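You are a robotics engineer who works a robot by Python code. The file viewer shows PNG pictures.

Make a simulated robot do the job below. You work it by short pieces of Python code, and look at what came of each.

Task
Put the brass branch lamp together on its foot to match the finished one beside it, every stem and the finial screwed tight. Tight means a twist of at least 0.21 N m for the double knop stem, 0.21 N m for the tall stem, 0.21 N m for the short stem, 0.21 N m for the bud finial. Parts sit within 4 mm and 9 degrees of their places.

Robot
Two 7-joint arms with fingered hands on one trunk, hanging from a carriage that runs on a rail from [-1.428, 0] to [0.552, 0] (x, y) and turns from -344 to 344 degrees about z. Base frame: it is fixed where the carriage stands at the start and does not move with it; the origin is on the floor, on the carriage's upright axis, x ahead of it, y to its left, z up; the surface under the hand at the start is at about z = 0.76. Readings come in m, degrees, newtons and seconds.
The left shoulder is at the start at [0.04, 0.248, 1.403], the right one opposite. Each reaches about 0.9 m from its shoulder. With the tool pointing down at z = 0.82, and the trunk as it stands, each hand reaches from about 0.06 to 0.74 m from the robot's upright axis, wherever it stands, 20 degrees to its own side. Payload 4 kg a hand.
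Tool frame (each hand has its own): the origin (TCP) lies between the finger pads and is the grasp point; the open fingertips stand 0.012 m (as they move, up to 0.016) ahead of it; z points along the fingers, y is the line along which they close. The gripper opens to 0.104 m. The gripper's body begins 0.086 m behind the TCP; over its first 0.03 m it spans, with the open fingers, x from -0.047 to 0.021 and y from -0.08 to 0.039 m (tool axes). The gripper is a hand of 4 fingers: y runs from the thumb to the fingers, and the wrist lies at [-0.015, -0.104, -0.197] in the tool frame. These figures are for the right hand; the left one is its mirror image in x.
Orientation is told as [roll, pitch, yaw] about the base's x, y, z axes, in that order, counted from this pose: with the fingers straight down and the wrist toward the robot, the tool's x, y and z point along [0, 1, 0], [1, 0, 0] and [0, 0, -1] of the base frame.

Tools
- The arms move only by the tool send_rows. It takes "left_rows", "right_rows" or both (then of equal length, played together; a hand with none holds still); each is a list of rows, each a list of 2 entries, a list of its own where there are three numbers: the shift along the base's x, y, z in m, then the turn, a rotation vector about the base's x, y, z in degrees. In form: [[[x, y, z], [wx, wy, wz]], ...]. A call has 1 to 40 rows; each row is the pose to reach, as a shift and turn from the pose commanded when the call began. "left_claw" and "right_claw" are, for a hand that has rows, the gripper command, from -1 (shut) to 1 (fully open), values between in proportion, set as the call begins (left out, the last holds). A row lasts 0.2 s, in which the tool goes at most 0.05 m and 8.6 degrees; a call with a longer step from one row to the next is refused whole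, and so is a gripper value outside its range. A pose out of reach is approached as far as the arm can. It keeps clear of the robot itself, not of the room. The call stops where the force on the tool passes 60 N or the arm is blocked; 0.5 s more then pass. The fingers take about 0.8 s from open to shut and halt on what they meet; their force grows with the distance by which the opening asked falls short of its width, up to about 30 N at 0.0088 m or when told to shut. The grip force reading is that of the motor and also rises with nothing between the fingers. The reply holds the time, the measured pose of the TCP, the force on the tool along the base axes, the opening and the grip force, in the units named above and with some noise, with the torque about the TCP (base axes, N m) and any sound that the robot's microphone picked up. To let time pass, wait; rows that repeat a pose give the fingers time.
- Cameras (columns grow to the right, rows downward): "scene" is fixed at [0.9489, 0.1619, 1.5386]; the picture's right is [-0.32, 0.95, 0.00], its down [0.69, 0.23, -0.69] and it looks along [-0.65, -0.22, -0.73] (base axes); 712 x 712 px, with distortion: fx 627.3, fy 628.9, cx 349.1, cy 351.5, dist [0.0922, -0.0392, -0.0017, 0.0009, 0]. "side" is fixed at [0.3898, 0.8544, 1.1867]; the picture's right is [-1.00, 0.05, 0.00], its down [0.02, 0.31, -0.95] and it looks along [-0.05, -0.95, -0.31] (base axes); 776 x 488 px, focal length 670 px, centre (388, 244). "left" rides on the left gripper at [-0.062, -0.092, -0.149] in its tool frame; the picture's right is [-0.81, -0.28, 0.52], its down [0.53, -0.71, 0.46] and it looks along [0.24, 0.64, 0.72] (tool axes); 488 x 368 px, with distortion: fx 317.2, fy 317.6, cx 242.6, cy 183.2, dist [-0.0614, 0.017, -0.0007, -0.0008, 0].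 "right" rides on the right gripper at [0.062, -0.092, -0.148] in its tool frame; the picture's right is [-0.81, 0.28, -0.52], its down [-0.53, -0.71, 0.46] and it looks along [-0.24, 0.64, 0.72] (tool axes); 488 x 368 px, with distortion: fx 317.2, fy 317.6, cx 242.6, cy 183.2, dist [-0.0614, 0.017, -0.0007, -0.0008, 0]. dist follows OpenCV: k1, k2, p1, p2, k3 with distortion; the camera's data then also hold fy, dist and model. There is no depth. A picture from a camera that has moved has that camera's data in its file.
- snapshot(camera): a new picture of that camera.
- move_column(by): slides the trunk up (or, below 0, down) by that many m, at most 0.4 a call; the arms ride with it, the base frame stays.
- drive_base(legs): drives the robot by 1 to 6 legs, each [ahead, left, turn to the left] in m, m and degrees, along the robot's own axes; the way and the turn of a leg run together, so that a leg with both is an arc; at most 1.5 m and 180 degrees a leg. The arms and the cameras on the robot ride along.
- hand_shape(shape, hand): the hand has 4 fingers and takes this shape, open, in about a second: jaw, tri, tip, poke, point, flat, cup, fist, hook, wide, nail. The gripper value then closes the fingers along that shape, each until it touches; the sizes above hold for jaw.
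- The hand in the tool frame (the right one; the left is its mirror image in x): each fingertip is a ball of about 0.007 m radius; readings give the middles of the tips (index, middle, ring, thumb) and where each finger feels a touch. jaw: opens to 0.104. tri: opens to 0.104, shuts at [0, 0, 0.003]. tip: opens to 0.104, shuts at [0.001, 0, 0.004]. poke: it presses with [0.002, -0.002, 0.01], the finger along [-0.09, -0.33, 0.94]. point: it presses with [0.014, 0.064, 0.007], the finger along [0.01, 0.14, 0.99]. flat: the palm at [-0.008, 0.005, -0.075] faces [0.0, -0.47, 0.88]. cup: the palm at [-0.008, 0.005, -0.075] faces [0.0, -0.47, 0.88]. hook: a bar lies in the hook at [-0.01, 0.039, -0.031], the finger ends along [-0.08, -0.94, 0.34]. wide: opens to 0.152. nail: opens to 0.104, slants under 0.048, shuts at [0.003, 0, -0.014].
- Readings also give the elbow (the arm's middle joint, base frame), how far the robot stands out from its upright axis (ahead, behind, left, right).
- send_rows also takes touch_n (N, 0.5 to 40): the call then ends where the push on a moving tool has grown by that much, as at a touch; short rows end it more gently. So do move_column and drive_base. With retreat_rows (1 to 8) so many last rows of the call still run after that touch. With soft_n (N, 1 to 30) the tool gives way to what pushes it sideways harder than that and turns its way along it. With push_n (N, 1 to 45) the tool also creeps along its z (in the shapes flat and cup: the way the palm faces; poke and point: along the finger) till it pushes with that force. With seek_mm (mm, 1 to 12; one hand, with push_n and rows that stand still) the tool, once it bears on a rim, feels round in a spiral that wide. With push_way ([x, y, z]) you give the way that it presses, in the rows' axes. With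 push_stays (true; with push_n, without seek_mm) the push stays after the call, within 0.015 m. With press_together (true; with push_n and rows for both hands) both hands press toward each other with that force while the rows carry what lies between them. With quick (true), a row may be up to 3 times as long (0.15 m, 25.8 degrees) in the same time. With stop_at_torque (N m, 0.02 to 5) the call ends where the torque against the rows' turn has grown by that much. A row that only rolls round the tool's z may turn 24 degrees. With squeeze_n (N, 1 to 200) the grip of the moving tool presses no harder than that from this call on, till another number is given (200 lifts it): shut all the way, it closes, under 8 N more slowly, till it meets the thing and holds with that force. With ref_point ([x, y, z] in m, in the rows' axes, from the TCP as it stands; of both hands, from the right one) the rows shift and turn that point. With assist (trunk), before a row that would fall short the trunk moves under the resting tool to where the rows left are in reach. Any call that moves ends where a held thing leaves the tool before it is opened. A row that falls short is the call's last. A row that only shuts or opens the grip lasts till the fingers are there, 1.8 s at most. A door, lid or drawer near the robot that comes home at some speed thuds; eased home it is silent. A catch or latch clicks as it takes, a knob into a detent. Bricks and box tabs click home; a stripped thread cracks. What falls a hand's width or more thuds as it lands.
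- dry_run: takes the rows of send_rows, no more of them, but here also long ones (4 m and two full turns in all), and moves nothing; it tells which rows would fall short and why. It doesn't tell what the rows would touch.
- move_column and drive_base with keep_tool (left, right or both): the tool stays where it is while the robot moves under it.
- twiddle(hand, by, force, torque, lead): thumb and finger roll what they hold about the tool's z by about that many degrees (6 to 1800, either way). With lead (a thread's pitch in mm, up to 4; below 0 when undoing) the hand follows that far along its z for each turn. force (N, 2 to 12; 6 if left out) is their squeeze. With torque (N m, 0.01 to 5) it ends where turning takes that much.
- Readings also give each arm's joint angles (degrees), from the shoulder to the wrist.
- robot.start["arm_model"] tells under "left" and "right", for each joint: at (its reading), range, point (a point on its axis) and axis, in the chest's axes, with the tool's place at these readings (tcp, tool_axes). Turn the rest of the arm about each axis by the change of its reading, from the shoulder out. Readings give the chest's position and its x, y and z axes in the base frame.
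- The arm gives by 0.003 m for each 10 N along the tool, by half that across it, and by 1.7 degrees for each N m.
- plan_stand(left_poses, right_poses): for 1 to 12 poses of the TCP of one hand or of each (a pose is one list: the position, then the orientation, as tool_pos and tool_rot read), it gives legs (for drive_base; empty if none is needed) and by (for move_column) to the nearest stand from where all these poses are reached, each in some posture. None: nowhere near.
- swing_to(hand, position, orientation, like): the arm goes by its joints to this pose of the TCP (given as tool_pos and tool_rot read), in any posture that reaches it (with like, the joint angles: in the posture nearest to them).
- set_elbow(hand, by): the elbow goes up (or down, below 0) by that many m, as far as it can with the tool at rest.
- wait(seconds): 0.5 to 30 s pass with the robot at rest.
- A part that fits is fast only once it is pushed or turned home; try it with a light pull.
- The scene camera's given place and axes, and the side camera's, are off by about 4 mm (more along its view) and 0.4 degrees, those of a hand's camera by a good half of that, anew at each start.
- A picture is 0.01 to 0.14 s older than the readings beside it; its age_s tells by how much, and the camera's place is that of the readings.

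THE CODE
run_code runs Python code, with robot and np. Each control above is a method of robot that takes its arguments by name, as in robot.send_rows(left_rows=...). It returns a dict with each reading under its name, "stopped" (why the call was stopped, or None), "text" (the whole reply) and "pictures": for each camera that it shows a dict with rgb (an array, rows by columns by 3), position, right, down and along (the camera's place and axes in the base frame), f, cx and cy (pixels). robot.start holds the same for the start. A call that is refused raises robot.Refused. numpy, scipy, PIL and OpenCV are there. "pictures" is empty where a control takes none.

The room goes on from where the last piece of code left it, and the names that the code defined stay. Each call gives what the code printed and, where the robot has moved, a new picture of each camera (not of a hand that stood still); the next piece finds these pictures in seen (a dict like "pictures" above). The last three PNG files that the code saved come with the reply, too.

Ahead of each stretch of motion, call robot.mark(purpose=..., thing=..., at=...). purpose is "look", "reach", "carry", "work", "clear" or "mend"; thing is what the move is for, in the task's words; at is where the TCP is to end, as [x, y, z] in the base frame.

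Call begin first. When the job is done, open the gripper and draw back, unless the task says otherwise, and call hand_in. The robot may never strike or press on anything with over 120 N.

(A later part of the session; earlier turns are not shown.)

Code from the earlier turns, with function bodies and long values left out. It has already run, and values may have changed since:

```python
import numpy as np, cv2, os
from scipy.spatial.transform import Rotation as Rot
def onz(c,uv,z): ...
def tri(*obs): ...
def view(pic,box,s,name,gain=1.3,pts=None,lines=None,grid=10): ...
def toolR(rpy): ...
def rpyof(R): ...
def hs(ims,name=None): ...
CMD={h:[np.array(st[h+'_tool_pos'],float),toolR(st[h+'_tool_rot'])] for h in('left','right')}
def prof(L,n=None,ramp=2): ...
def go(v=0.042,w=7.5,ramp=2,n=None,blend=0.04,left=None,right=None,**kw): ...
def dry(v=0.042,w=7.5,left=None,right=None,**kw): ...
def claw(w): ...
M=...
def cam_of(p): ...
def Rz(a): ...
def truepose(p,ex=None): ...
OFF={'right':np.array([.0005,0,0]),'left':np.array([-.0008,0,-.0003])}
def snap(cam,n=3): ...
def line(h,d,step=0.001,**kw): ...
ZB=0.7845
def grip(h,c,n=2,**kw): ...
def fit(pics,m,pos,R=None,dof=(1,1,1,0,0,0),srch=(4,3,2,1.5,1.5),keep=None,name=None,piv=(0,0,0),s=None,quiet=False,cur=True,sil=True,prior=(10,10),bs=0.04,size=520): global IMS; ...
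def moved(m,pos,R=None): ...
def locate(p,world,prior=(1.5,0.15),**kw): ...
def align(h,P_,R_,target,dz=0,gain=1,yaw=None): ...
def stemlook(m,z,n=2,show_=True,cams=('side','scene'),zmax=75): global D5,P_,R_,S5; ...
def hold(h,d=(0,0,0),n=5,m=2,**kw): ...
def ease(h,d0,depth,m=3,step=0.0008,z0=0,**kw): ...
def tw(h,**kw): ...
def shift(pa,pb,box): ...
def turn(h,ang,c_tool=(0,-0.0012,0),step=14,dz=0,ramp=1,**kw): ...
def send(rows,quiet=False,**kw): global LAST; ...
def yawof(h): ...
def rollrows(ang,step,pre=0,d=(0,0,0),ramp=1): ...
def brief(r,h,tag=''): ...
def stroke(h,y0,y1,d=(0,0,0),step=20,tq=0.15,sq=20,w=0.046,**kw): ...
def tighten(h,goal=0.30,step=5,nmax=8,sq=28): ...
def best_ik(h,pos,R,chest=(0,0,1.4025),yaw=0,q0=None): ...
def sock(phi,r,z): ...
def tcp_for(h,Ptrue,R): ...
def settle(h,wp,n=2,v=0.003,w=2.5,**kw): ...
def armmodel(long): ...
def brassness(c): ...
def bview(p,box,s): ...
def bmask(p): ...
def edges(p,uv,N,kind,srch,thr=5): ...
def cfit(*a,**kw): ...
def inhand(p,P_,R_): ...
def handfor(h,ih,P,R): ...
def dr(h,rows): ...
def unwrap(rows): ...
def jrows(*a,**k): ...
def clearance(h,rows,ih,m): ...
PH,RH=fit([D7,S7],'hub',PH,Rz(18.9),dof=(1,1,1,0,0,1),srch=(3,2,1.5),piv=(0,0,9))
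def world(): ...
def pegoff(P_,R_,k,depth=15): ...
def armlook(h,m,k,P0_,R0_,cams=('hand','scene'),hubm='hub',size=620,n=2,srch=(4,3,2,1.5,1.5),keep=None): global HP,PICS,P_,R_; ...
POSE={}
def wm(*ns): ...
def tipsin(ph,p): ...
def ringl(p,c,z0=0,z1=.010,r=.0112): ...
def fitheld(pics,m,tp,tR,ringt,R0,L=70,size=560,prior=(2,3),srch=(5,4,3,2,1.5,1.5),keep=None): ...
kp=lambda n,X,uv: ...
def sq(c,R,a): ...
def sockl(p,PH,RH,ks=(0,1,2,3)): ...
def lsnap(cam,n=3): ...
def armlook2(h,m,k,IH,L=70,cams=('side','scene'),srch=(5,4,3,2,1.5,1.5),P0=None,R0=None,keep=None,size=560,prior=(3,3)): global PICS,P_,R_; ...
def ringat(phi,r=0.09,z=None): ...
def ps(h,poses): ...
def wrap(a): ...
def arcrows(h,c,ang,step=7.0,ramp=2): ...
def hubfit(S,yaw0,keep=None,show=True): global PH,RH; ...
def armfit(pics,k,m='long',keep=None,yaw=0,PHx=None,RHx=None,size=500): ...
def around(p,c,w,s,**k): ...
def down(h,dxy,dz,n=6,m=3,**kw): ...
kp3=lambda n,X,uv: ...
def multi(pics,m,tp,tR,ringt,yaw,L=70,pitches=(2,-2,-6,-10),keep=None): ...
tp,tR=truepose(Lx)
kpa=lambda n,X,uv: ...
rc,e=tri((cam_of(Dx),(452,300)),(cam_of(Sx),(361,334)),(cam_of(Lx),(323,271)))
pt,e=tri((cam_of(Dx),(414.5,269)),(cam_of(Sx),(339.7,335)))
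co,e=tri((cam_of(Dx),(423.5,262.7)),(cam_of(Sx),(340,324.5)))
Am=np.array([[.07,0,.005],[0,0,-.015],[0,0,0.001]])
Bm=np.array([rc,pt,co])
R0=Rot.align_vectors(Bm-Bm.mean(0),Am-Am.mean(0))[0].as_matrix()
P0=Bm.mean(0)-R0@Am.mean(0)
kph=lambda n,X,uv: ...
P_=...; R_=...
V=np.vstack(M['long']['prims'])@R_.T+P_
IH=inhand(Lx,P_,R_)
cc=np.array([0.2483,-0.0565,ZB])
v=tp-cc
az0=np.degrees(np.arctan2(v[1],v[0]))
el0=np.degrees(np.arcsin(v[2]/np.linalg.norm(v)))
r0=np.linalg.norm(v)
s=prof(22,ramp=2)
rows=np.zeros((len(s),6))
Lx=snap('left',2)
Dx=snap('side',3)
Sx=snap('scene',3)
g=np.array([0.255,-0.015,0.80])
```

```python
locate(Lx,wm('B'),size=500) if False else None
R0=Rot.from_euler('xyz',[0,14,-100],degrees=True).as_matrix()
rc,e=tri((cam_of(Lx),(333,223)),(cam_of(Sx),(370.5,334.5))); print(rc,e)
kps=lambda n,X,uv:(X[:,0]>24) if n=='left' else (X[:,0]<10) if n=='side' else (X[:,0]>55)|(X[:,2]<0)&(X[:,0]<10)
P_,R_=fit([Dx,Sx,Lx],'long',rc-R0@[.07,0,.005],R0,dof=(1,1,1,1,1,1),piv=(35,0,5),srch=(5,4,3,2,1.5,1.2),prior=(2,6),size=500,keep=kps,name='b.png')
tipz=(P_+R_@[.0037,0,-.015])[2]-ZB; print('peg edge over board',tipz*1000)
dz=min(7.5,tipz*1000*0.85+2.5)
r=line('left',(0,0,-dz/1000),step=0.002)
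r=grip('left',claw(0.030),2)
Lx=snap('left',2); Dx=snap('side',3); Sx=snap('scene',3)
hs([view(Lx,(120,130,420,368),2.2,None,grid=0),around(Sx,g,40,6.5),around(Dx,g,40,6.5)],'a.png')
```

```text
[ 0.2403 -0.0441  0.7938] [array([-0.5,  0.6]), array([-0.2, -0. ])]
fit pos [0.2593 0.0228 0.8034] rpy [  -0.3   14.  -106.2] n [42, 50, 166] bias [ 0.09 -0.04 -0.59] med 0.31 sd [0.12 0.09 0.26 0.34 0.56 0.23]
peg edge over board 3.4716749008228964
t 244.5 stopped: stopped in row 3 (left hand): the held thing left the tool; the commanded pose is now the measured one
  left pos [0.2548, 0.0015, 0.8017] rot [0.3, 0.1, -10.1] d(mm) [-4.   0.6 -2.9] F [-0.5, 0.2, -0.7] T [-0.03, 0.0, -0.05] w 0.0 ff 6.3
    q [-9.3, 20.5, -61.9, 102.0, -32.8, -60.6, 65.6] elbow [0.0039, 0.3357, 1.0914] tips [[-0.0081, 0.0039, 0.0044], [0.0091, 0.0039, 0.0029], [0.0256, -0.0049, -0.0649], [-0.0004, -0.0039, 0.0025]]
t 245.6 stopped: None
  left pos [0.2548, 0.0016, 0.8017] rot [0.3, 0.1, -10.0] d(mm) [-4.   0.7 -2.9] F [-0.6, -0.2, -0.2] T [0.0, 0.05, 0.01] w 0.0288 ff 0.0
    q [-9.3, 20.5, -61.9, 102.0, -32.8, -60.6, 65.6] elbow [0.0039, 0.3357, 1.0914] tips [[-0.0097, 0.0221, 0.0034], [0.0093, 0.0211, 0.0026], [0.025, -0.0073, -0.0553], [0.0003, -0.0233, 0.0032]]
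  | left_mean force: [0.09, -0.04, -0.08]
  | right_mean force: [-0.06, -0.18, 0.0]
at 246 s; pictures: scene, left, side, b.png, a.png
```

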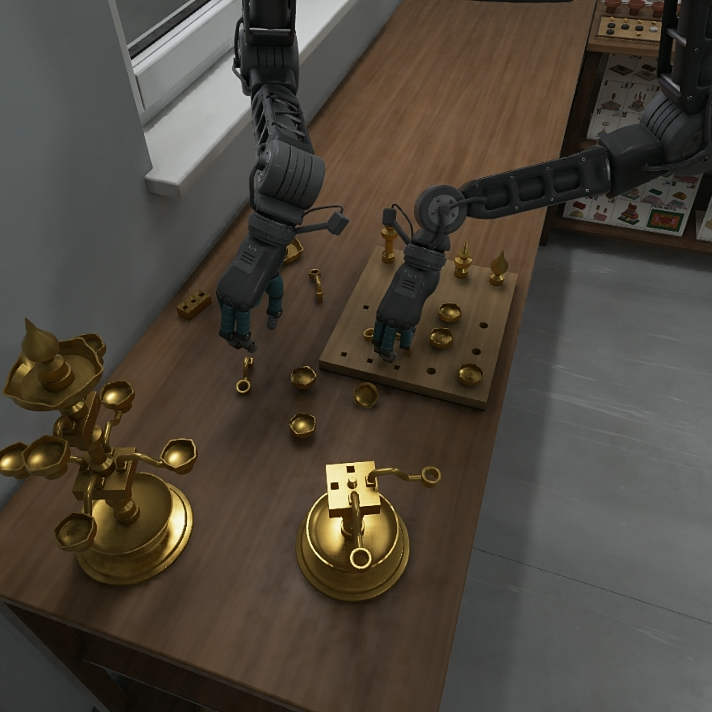

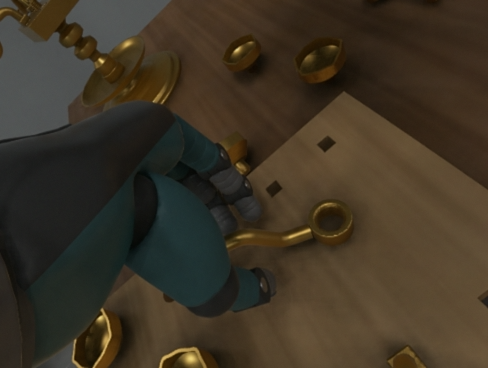

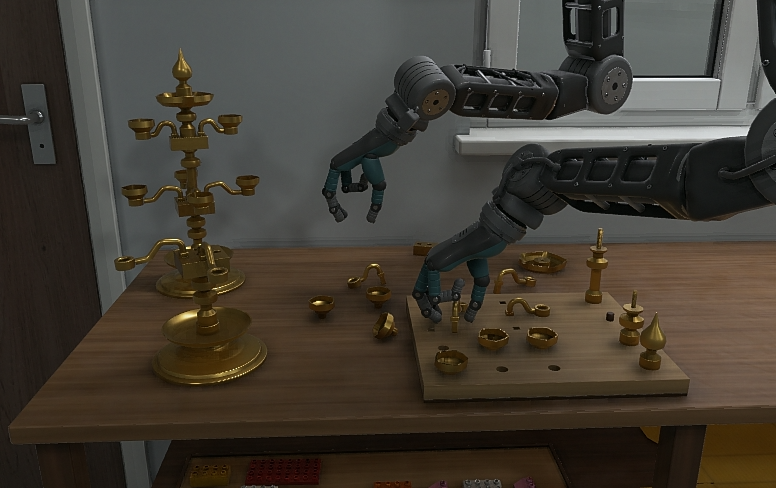

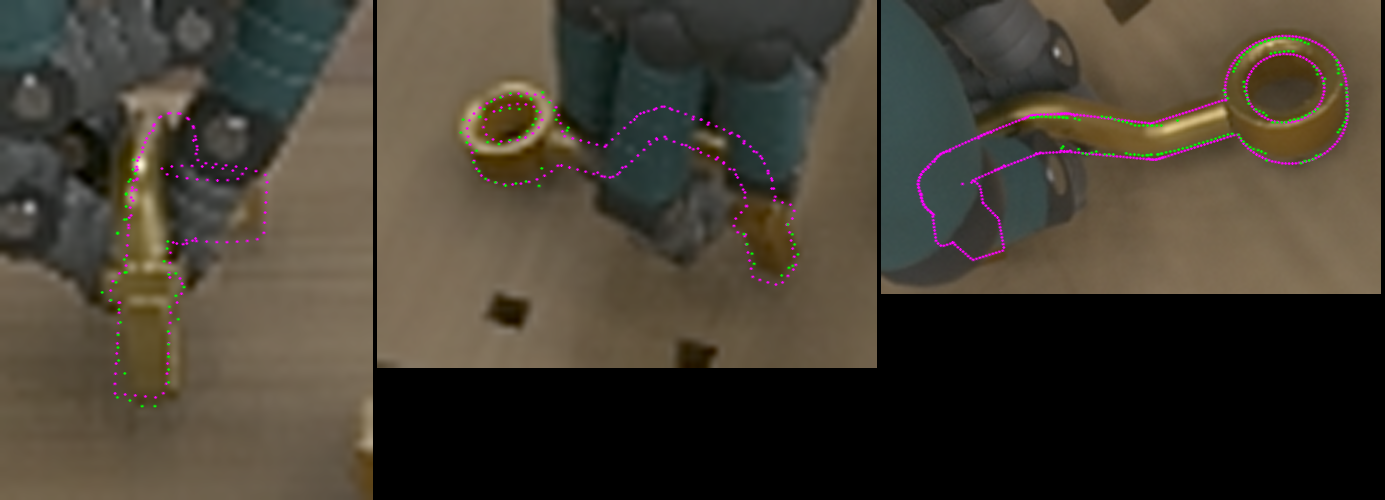

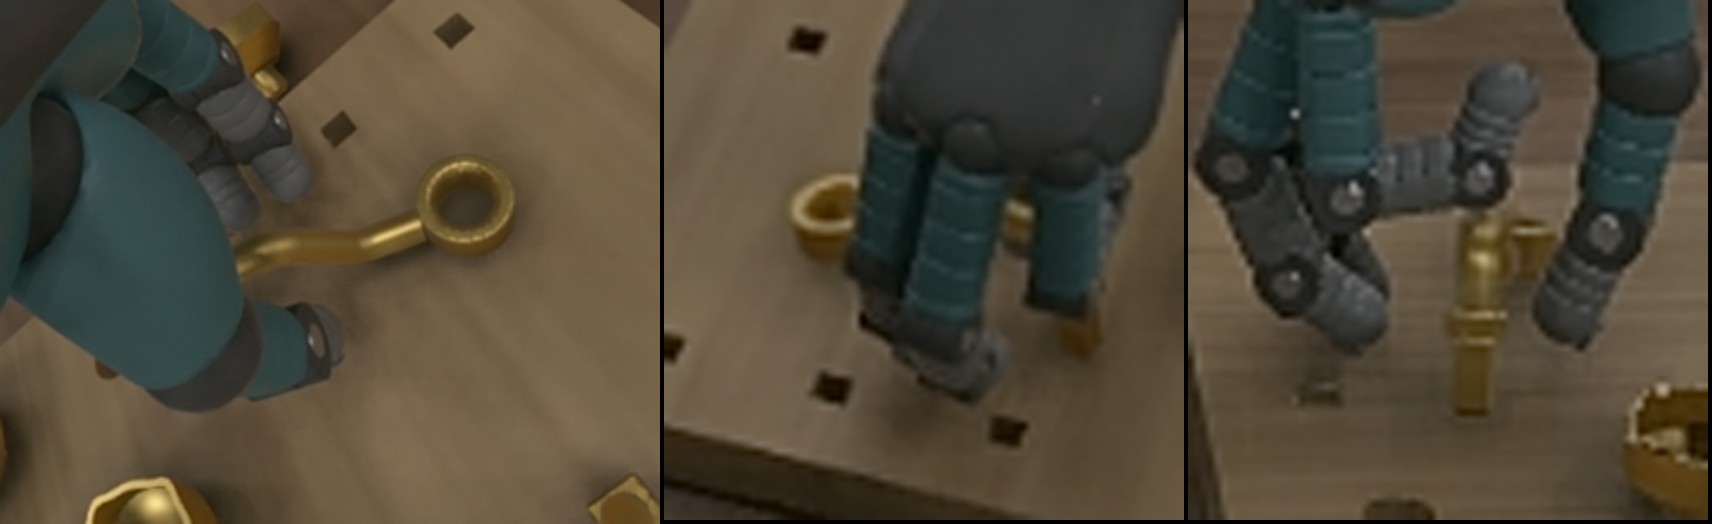

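```python
R0=Rot.from_euler('xyz',[0,11,-105],degrees=True).as_matrix()
def boardm():
    cur=[sq(np.array([x,y,ZB]),np.eye(3),.0088) for x,y in((0.2888,-0.0753),(0.2888,-0.0303))]
    return dict(prims=[],curves=cur)
kps=lambda n,X,uv:(X[:,0]>24) if n=='left' else (X[:,0]<10) if n=='side' else (X[:,0]>68)|(X[:,2]<-6)&(X[:,0]<10)
P_,R_=fit([Dx,Sx,Lx],'long',np.array([0.2405,-0.0445,0.7916])-R0@[.07,0,.005],R0,dof=(1,1,1,1,1,1),piv=(35,0,5),srch=(5,4,3,2,1.5,1.2),prior=(2,6),size=500,keep=kps,name='b.png')
Ph,Rh=fit([Lx],'long',P_,R_,dof=(1,1,1,0,0,1),piv=(70,0,5),srch=(3,2,1.5,1.2),prior=(1.5,2),size=500,keep=kps)
rc=Ph+Rh@[.07,0,.005]; tp,tR=truepose(Lx); print(rc,tp,CMD['left'][0], (rc[2]-ZB)*1000)
```

```text
fit pos [0.2573 0.0228 0.8018] rpy [   1.6   12.7 -101.6] n [36, 28, 134] bias [ 0.04 -0.05 -0.26] med 0.32 sd [0.16 0.1  0.37 0.47 0.71 0.29]
fit pos [0.2579 0.0228 0.8016] rpy [   1.6   12.7 -101.9] n [126] bias [-0.09] med 0.27 sd [0.35 0.09 0.67 0.27]
[ 0.2434 -0.0451  0.791 ] [0.257  0.0011 0.8028] [0.2588 0.0009 0.8046] 6.494156230095527
at 246 s; pictures: b.png
```

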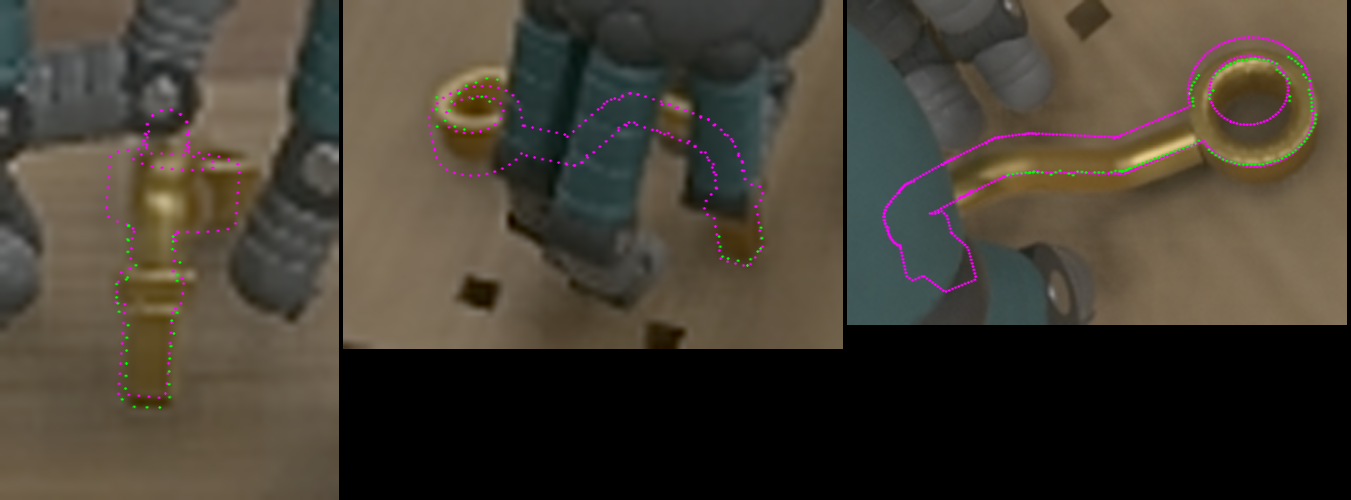

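```python
ct=np.ravel(onz(cam_of(Lx),(331.8,221.2),ZB+0.012)); print(ct)
R0=Rot.from_euler('xyz',[0,11,-105.5],degrees=True).as_matrix()
P_,R_=fit([Dx,Sx,Lx],'long',ct-R0@[.07,0,.01],R0,dof=(1,1,1,1,1,1),piv=(70,0,5),srch=(2.5,2,1.5,1.2),prior=(1.5,2),size=500,keep=kps,name='b.png')
rc=P_+R_@[.07,0,.005]; print(rc,(rc[2]-ZB)*1000)
```

```text
[ 0.2382 -0.0447  0.7965]
fit pos [0.2571 0.0235 0.8007] rpy [   1.7   11.6 -105.5] n [38, 33, 160] bias [ 0.01 -0.07 -0.03] med 0.26 sd [0.21 0.09 0.37 0.36 0.53 0.23]
[ 0.2384 -0.0435  0.7916] 7.055605005213184
at 246 s; pictures: b.png
```

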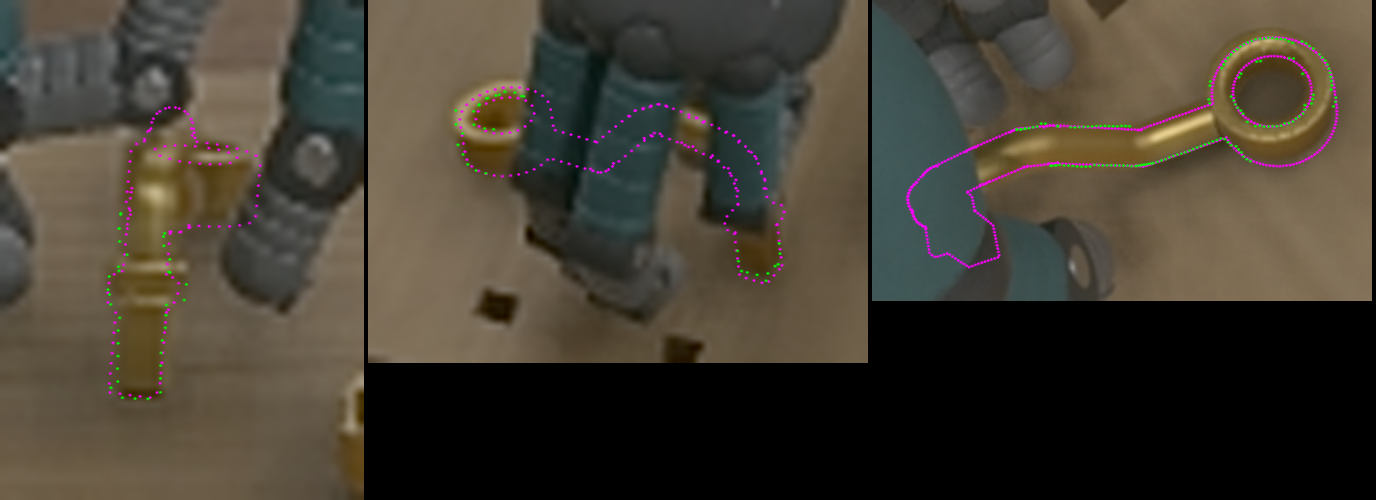

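```python
POSE['A']=(P_,R_)
Rg=toolR((0,0,-15)); tgt=np.r_[(rc-Rg@[0,-0.0008,0])[:2],ZB+0.0145]-OFF['left']
robot.mark(purpose='reach',thing='long arm standing on the board',at=list(map(float,tgt)))
p0=CMD['left'][0].copy()
r=go(left=[((p0+tgt)/2+[0,0,0.008],Rg,0.02),(tgt+[0,0,0.006],Rg,0.006),(tgt,Rg)],v=0.014)
Lx=snap('left',2); Dx=snap('side',3); Sx=snap('scene',3)
def ringm(P,R,L=.07): return moved(dict(prims=[M['long']['prims'][8]],curves=M['long']['curves']),P+R@[L-.07,0,0],R)
print(len(M['long']['curves']))
def ringlook(p,P,R,L=70,m='long',keep=None,srch=(5,4,3,2,1.5,1.2)):
    Ph,Rh=fit([p],m,P,R,dof=(1,1,0,0,0,0),srch=srch,prior=(3,2),size=500,keep=keep or (lambda n,X,uv:X[:,0]>L-8),quiet=True)
    tp,tR=truepose(p); rc=Ph+Rh@[L/1000,0,.005]; print('ring in tool',np.round(tR.T@(rc-tp)*1000,1),'shift',np.round((Ph-P)*1000,1)); return rc,tp,tR
rc2,tp,tR=ringlook(Lx,*POSE['A'])
hs(IMS+[around(Sx,rc,30,8,lines=tipsin(Lx,Sx)),around(Dx,rc,30,8,lines=tipsin(Lx,Dx))],'a.png')
```

```text
t 247.9 stopped: None
  left pos [0.2375, -0.0439, 0.7998] rot [0.5, 0.2, -14.6] d(mm) [-3.4  0.  -1. ] F [-0.1, -0.8, -0.6] T [0.01, 0.01, 0.02] w 0.0288 ff 0.0
    q [-8.8, 15.5, -65.1, 97.9, -34.8, -60.1, 63.2] elbow [0.0048, 0.3048, 1.0859] tips [[-0.0097, 0.0221, 0.0034], [0.0093, 0.0211, 0.0026], [0.025, -0.0073, -0.0553], [0.0003, -0.0233, 0.0032]]
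1
ring in tool [-0.7  0.8  7.4] shift [ 1.3 -1.   0. ]
at 248 s; pictures: scene, left, side, a.png
```

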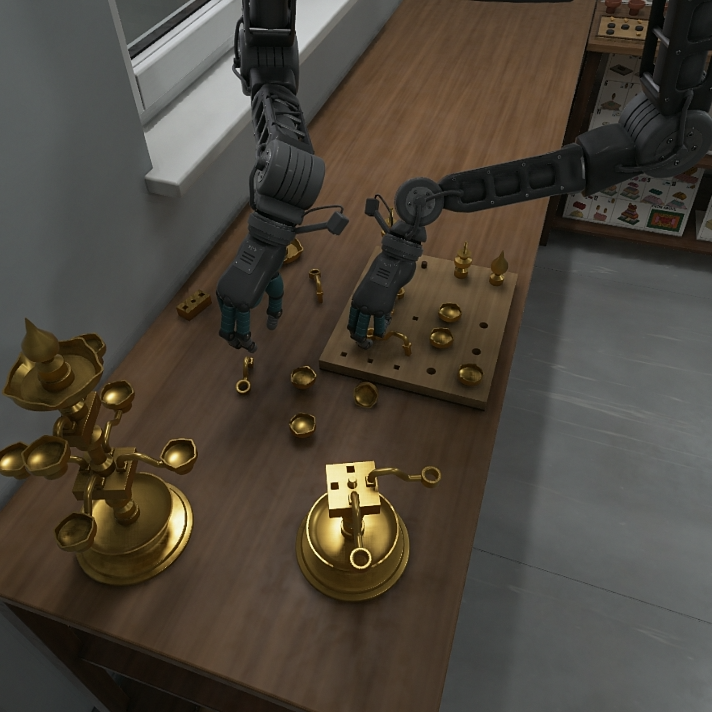

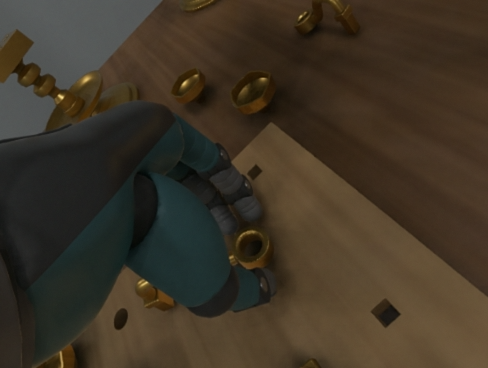

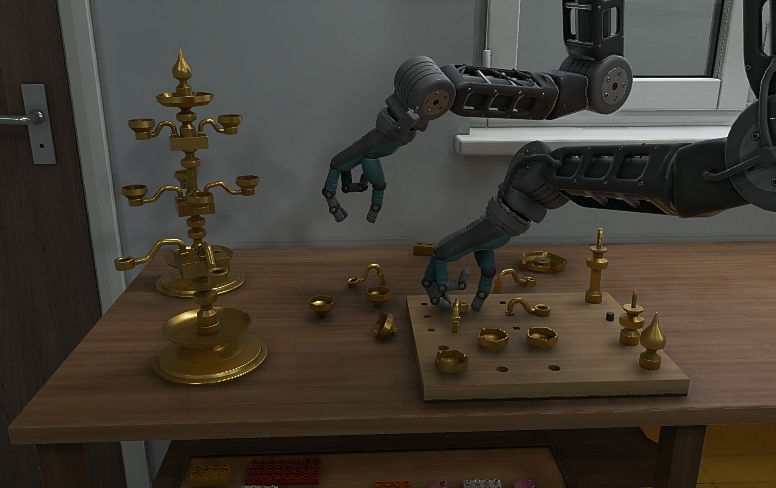

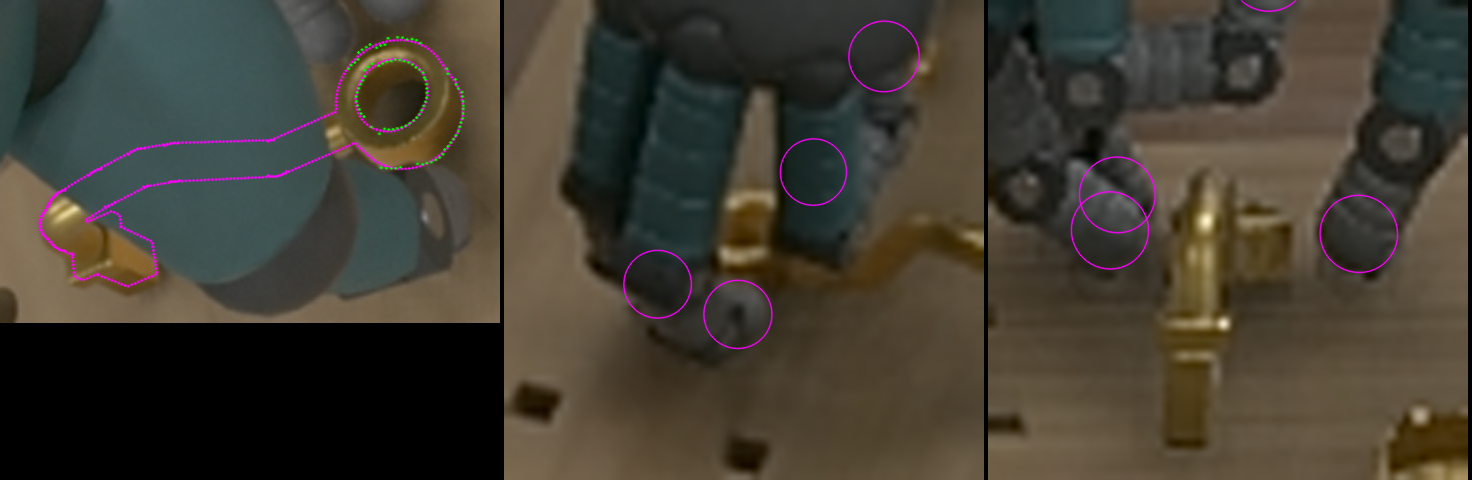

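```python
r=hold('left',(1.0,-0.7,-3.0),n=0,m=2)
r=grip('left',-1,5,squeeze_n=13)
Lx=snap('left',2); Dx=snap('side',3); Sx=snap('scene',3)
tp,tR=truepose(Lx)
kpl=lambda n,X,uv:((X[:,0]>63)|(X[:,0]<6)&(X[:,2]<14)) if n=='left' else (X[:,0]<10) if n=='side' else (X[:,0]<45)
P_,R_=fit([Dx,Sx,Lx],'long',*POSE['A'],dof=(1,1,1,1,1,1),piv=(70,0,5),srch=(4,3,2,1.5,1.2),prior=(2,3),size=520,keep=kpl,name='a.png')
IH=inhand(Lx,P_,R_); print('ring',(IH[0]+IH[1]@[.07,0,.005])*1000)
```

```text
t 248.7 stopped: None
  left pos [0.239, -0.0448, 0.7967] rot [0.4, 0.2, -14.6] d(mm) [-2.9 -0.2 -1.1] F [-0.6, 0.2, 1.4] T [0.0, 0.0, 0.0] w 0.0289 ff 0.0
    q [-8.6, 15.2, -65.0, 97.2, -34.8, -59.7, 63.3] elbow [0.0061, 0.3072, 1.088] tips [[-0.0094, 0.0213, 0.0038], [0.0093, 0.0211, 0.0026], [0.025, -0.0073, -0.0553], [0.0003, -0.0233, 0.0032]]
  | left_touch: [[-0.0135, 0.0221, 0.0121], -, -, [-0.0044, -0.0259, 0.0119]]
t 250.3 stopped: None
  left pos [0.2389, -0.0452, 0.7965] rot [0.4, 0.2, -14.6] d(mm) [-3.  -0.6 -1.3] F [0.2, 0.0, 1.8] T [-0.02, -0.04, -0.04] w 0.0127 ff 9.3
    q [-8.6, 15.2, -65.0, 97.1, -34.8, -59.6, 63.3] elbow [0.0061, 0.3072, 1.088] tips [[-0.0091, 0.0126, 0.0044], [0.0083, 0.0148, 0.005], [0.025, -0.0068, -0.06], [-0.0009, -0.0139, 0.0028]]
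  | left_mean force: [-0.22, -0.04, 2.53]
  | left_touch: [[-0.0063, 0.01, 0.0059], [0.0075, 0.0103, 0.0034], -, [0.0004, -0.0084, 0.0033]]
  | right_mean force: [0.06, -0.13, -0.03]
fit pos [0.2532 0.0248 0.8021] rpy [  -2.7   11.9 -101.2] n [36, 85, 107] bias [-0.03 -0.14  0.03] med 0.28 sd [0.29 0.11 0.38 0.28 0.67 0.22]
ring [ 0.9283 -0.4942  3.5189]
at 250 s; pictures: scene, left, side, a.png
```

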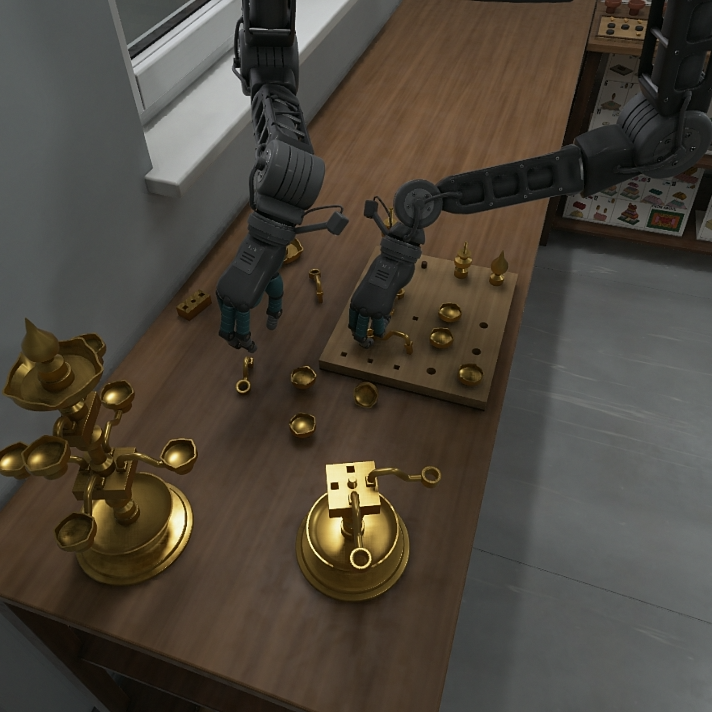

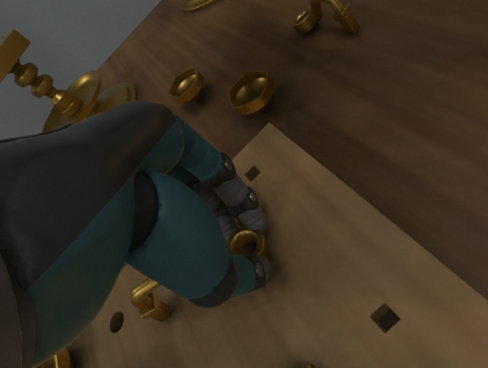

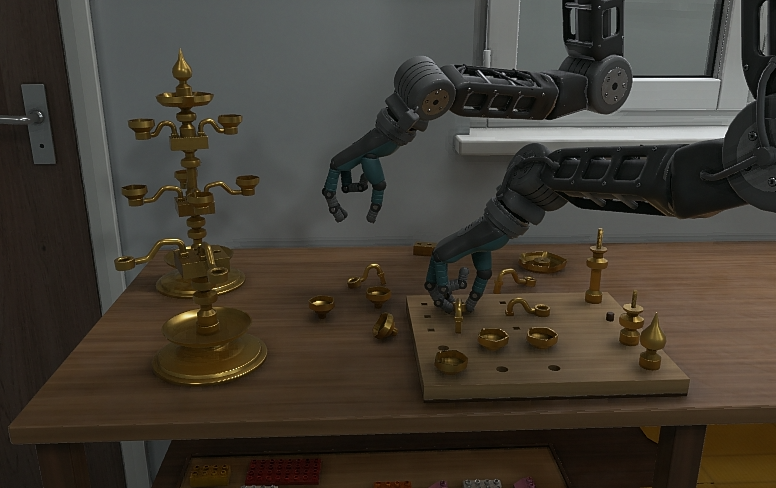

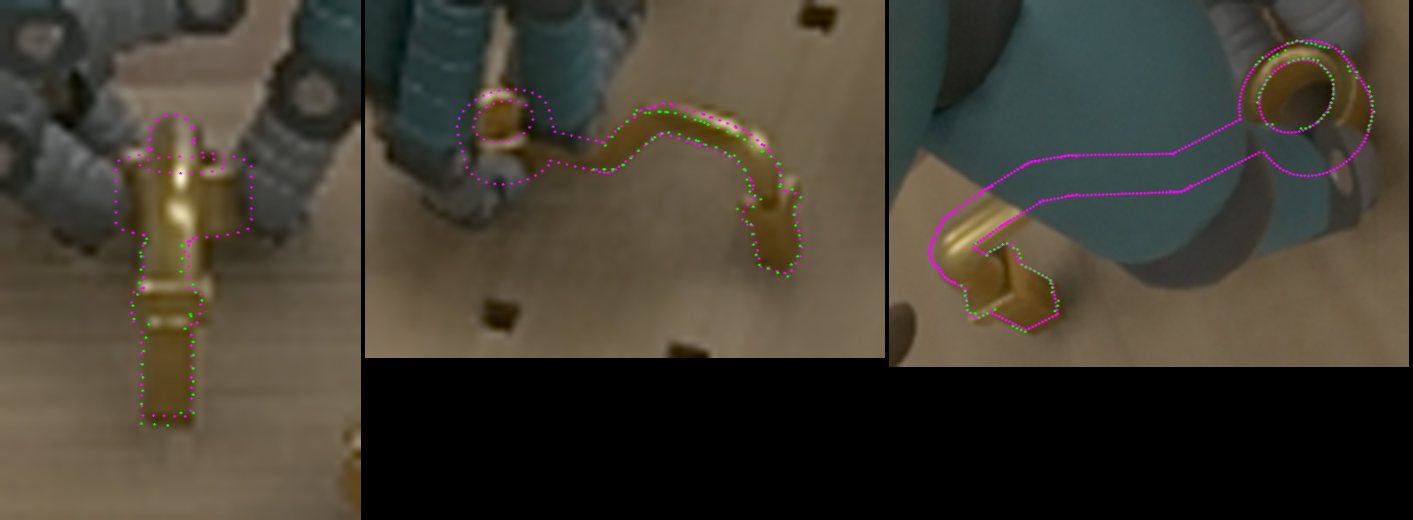

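```python
robot.mark(purpose='carry',thing='long arm to the square hub',at=[0.505,0.002,0.922])
rows=np.zeros((6,6)); rows[:,2]=np.cumsum([0.5,2,4,7,9,7])/1000
r=send({'left':rows},left_claw=-1,squeeze_n=13)
Lx=snap('left',2); Dx=snap('side',3); Sx=snap('scene',3)
tp,tR=truepose(Lx)
P_,R_=fit([Dx,Sx,Lx],'long',tp+tR@IH[0],tR@IH[1],dof=(1,1,1,1,1,1),piv=(70,0,5),srch=(6,4,3,2,1.5,1.2),prior=(2,4),size=520,keep=kpl,name='a.png')
IH=inhand(Lx,P_,R_); print('ring',(IH[0]+IH[1]@[.07,0,.005])*1000,Rot.from_matrix(IH[1]).as_euler('xyz',degrees=True))
```

```text
t 252.0 stopped: None
  left pos [0.238, -0.0447, 0.8236] rot [0.4, 0.2, -14.6] d(mm) [-3.9 -0.1 -3.7] F [-0.4, -0.4, -1.2] T [0.0, -0.02, 0.0] w 0.0122 ff 12.3
    q [-8.7, 16.4, -65.6, 102.7, -33.4, -63.7, 61.1] elbow [0.0071, 0.3133, 1.0881] tips [[-0.0096, 0.0095, 0.0028], [0.0104, 0.0136, 0.0037], [0.0247, -0.004, -0.065], [0.0005, -0.0154, 0.0031]]
  | left_touch: [[-0.0051, 0.0059, 0.0044], [0.0083, 0.0081, 0.0038], -, [0.0006, -0.0088, 0.0032]]
fit pos [0.2549 0.0268 0.8288] rpy [  -9.1   10.8 -102.2] n [6, 53, 77] bias [-0.04 -0.04 -0.13] med 0.3 sd [0.42 0.17 0.55 0.43 0.86 0.35]
ring [3.0174 0.0767 5.0253] [171.0582 -10.4257 177.5403]
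at 252 s; pictures: scene, left, side, a.png
```

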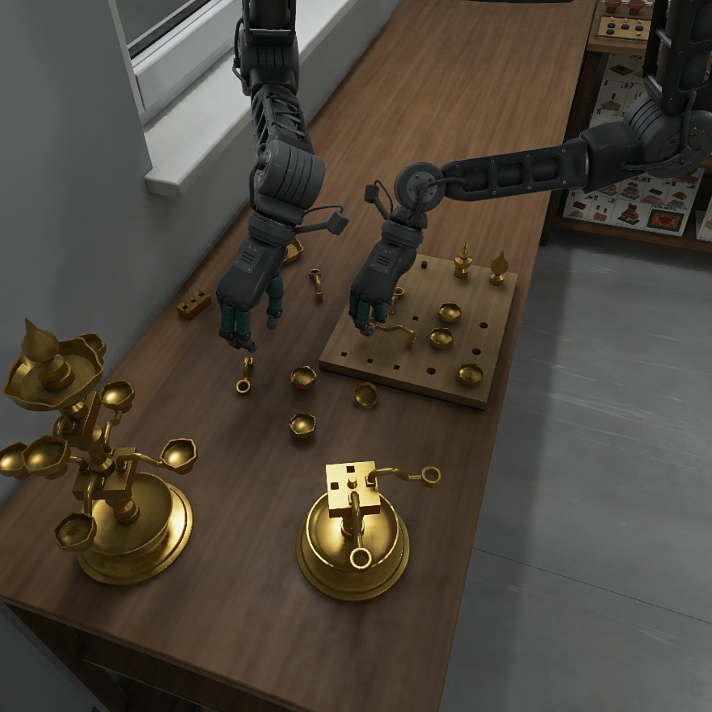

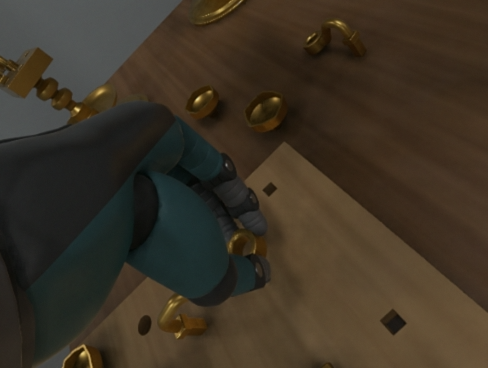

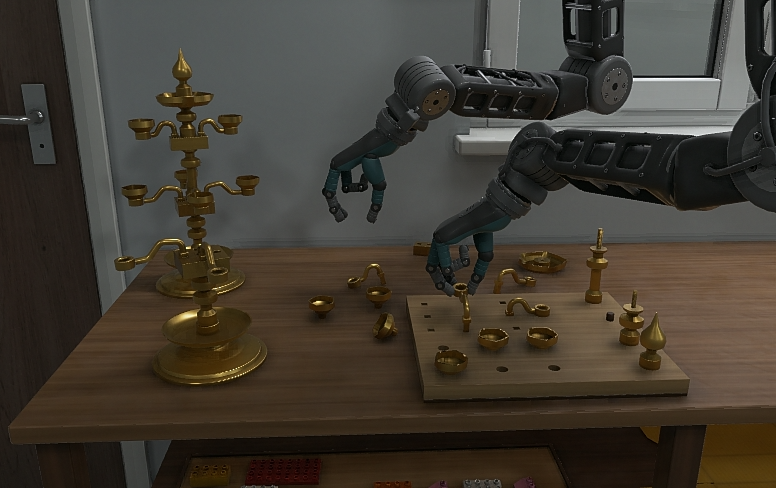

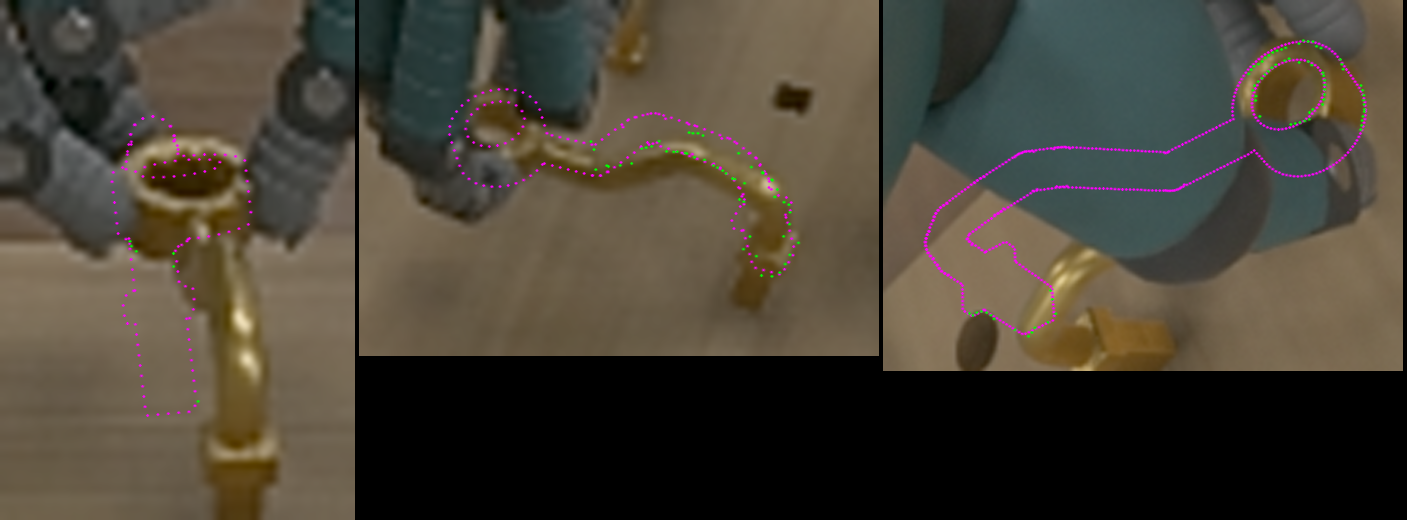

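```python
R0=Rot.from_euler('xyz',[0,-9,-92],degrees=True).as_matrix(); rc=tp+tR@[0.002,-0.001,0.004]
kpl=lambda n,X,uv:((X[:,0]>63)|(X[:,0]<16)) if n=='left' else np.ones(len(X),bool) if n=='side' else (X[:,0]<60)
P_,R_=fit([Dx,Sx,Lx],'long',rc-R0@[.07,0,.005],R0,dof=(1,1,1,1,1,1),piv=(70,0,5),srch=(6,4,3,2,1.5,1.2),prior=(2,5),size=520,keep=kpl,name='a.png')
IH=inhand(Lx,P_,R_); print('ring',(IH[0]+IH[1]@[.07,0,.005])*1000,Rot.from_matrix(IH[1]).as_euler('xyz',degrees=True))
V=np.vstack(M['long']['prims'])@R_.T+P_; print('lowest',V[V[:,2].argmin()],(V[:,2].min()-ZB)*1000)
```

```text
fit pos [0.2424 0.0259 0.8016] rpy [  0.1 -11.1 -91.2] n [105, 101, 146] bias [-0.03 -0.06 -0.34] med 0.27 sd [0.16 0.1  0.16 0.19 0.35 0.17]
ring [2.7129 0.2636 5.5224] [-179.7537   11.5054  166.578 ]
lowest [0.2388 0.0267 0.7862] 1.7081342723660464
at 252 s; pictures: a.png
```

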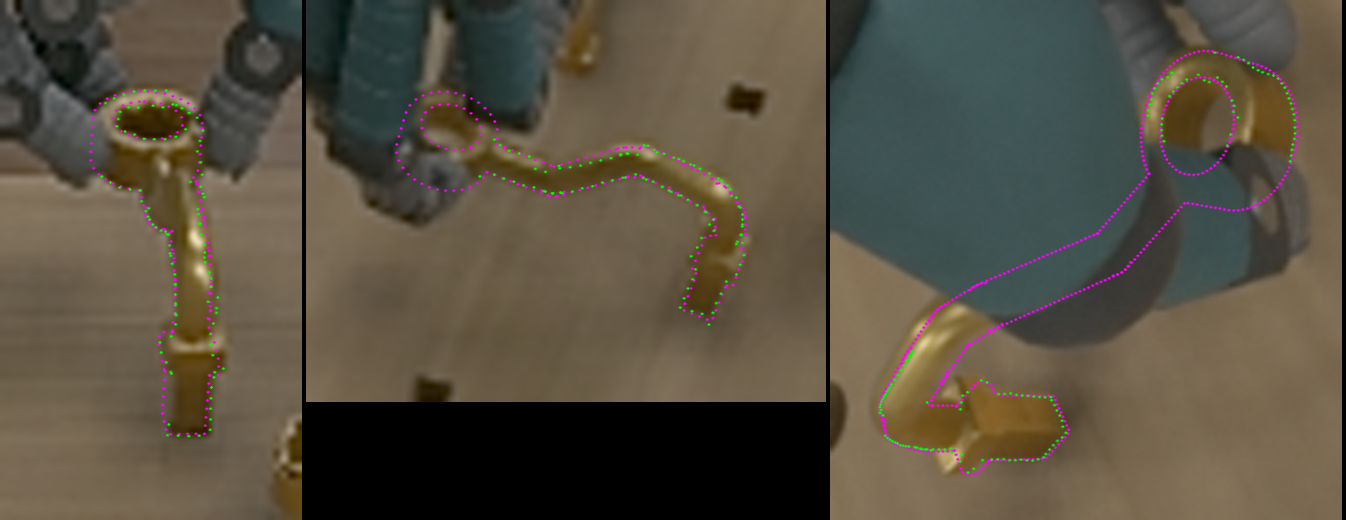

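```python
rows=np.zeros((4,6)); rows[:,2]=np.cumsum([0,2,4,4])/1000
r=send({'left':rows},left_claw=-1,squeeze_n=18)
Lx=snap('left',2); Dx=snap('side',3); Sx=snap('scene',3)
tp,tR=truepose(Lx)
P_,R_=fit([Dx,Sx,Lx],'long',tp+tR@IH[0],tR@IH[1],dof=(1,1,1,1,1,1),piv=(70,0,5),srch=(6,4,3,2,1.5,1.2),prior=(2,5),size=520,keep=kpl,name='a.png')
IH=inhand(Lx,P_,R_); print('ring',(IH[0]+IH[1]@[.07,0,.005])*1000,Rot.from_matrix(IH[1]).as_euler('xyz',degrees=True))
V=np.vstack(M['long']['prims'])@R_.T+P_; print('lowest',V[V[:,2].argmin()],(V[:,2].min()-ZB)*1000)
```

```text
t 253.2 stopped: None
  left pos [0.2379, -0.0443, 0.834] rot [0.4, 0.2, -14.6] d(mm) [-4.   0.3 -3.3] F [-1.1, 0.6, -0.4] T [-0.04, 0.04, 0.04] w 0.0117 ff 18.3
    q [-8.9, 16.8, -65.4, 104.7, -33.0, -65.0, 60.1] elbow [0.001, 0.3144, 1.0865] tips [[-0.0096, 0.0095, 0.0028], [0.0104, 0.0136, 0.0037], [0.0247, -0.004, -0.065], [0.0003, -0.0135, 0.0019]]
  | left_touch: [[-0.006, 0.0066, 0.0036], [0.0091, 0.0106, 0.0041], -, [0.0013, -0.0093, 0.003]]
fit pos [0.2412 0.0265 0.8117] rpy [ -1.  -10.7 -89.4] n [106, 103, 148] bias [-0.05 -0.05 -0.23] med 0.27 sd [0.17 0.1  0.16 0.18 0.33 0.18]
ring [3.3859 1.0493 5.9636] [179.0453  11.1122 164.8591]
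lowest [0.2447 0.0273 0.7962] 11.68896750541859
at 253 s; pictures: scene, left, side, a.png
```

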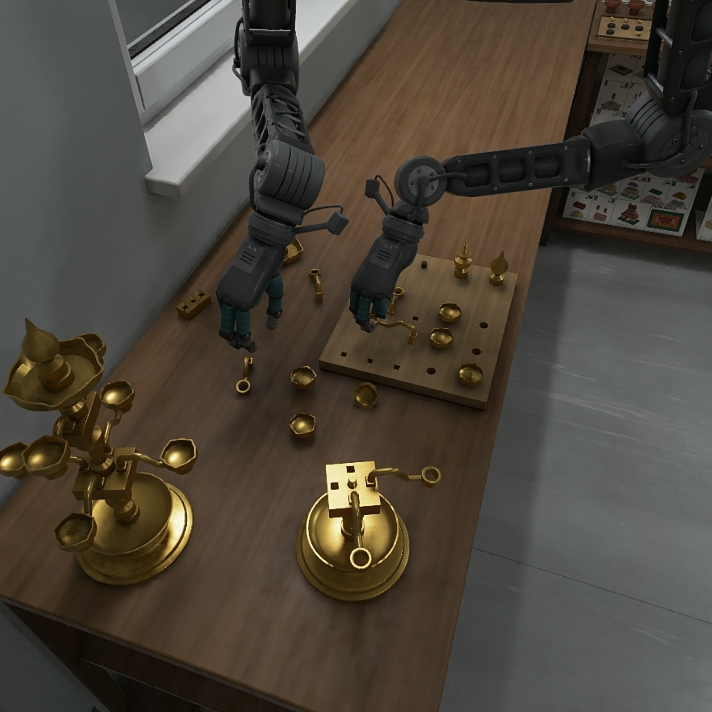

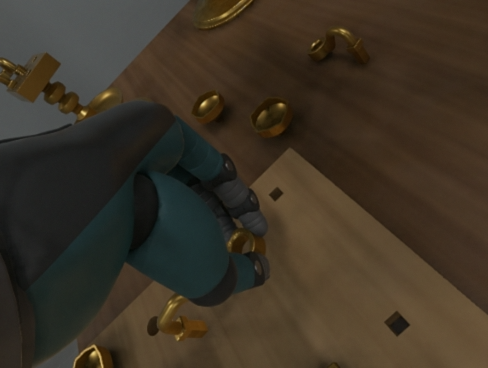

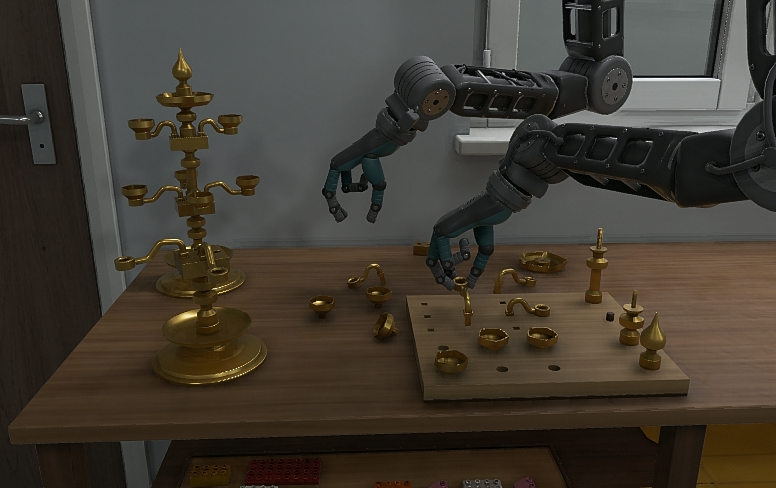

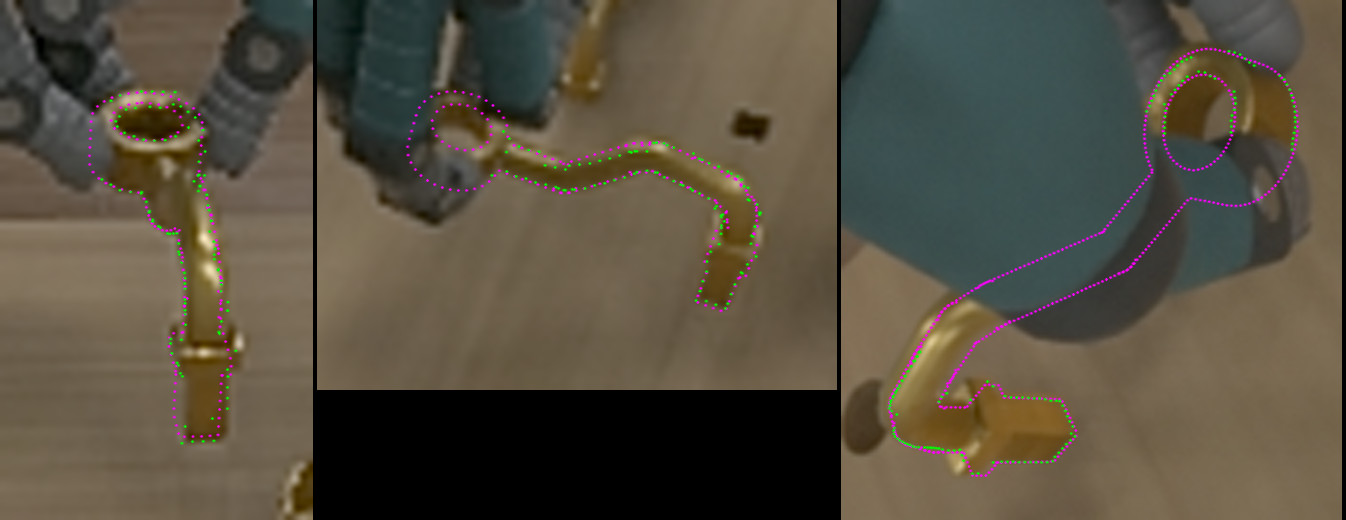

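```python
k=2; s_=PH+RH@(Rz(90*k)@[.02,0,.018]); Rs=RH@Rz(90*k)
OFF0=OFF['left'].copy(); OFF['left']=np.array([-0.0035,0.0,-0.002])
wp=handfor('left',IH,s_+[0,0,0.022],Rs); print(wp[0],rpyof(wp[1]))
p0=CMD['left'][0].copy()
path=[(p0+[0.03,0.003,0.045],None,0.04),(wp[0]+[-0.06,-0.005,0.02],wp[1],0.05),(wp[0]+[0,0,0.012],wp[1],0.012),wp]
dry(left=path,v=0.03,w=6)
r=go(left=path,v=0.03,w=6,left_claw=-1,squeeze_n=17)
kp=lambda n,X,uv:(X[:,0]<62) if n=='side' else (X[:,0]<55)|(X[:,1]<-4)
armlook2('left','long',2,IH,keep=kp,size=700); A_=IMS
hs(A_+[view(PICS[1],(333,435,373,495),11,None,grid=0,lines=sockl(PICS[1],PH,RH))],'a.png')
```

```text
[0.502  0.002  0.9419] [ 10.9807   1.9628 -80.6474]
17 rows: every row is in reach
t 257.1 stopped: None
  left pos [0.4979, 0.0016, 0.9393] rot [11.1, 2.1, -80.4] d(mm) [-4.1 -0.4 -2.6] F [0.2, -0.5, -0.9] T [-0.01, 0.03, -0.03] w 0.0119 ff 16.8
    q [40.3, 26.9, -67.2, 90.6, 54.0, -50.7, -31.1] elbow [0.2432, 0.3681, 1.1819] tips [[-0.0083, 0.0086, 0.0027], [0.0104, 0.0136, 0.0037], [0.0247, -0.004, -0.065], [-0.0003, -0.0143, 0.0029]]
  | left_touch: [[-0.0049, 0.006, 0.0034], [0.0096, 0.0101, 0.0041], -, [0.0023, -0.0088, 0.003]]
fit pos [0.5652 0.0285 0.9288] rpy [  -2.2   -0.4 -155.3] n [145, 126] bias [-0.15 -0.03] med 0.26 sd [0.14 0.13 0.14 0.46 0.38 0.24]
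peg tip in socket frame mm [2.53 0.6  6.19] tilt/yaw [-2.2 -0.4  0.4]
at 257 s; pictures: scene, left, side, a.png
```

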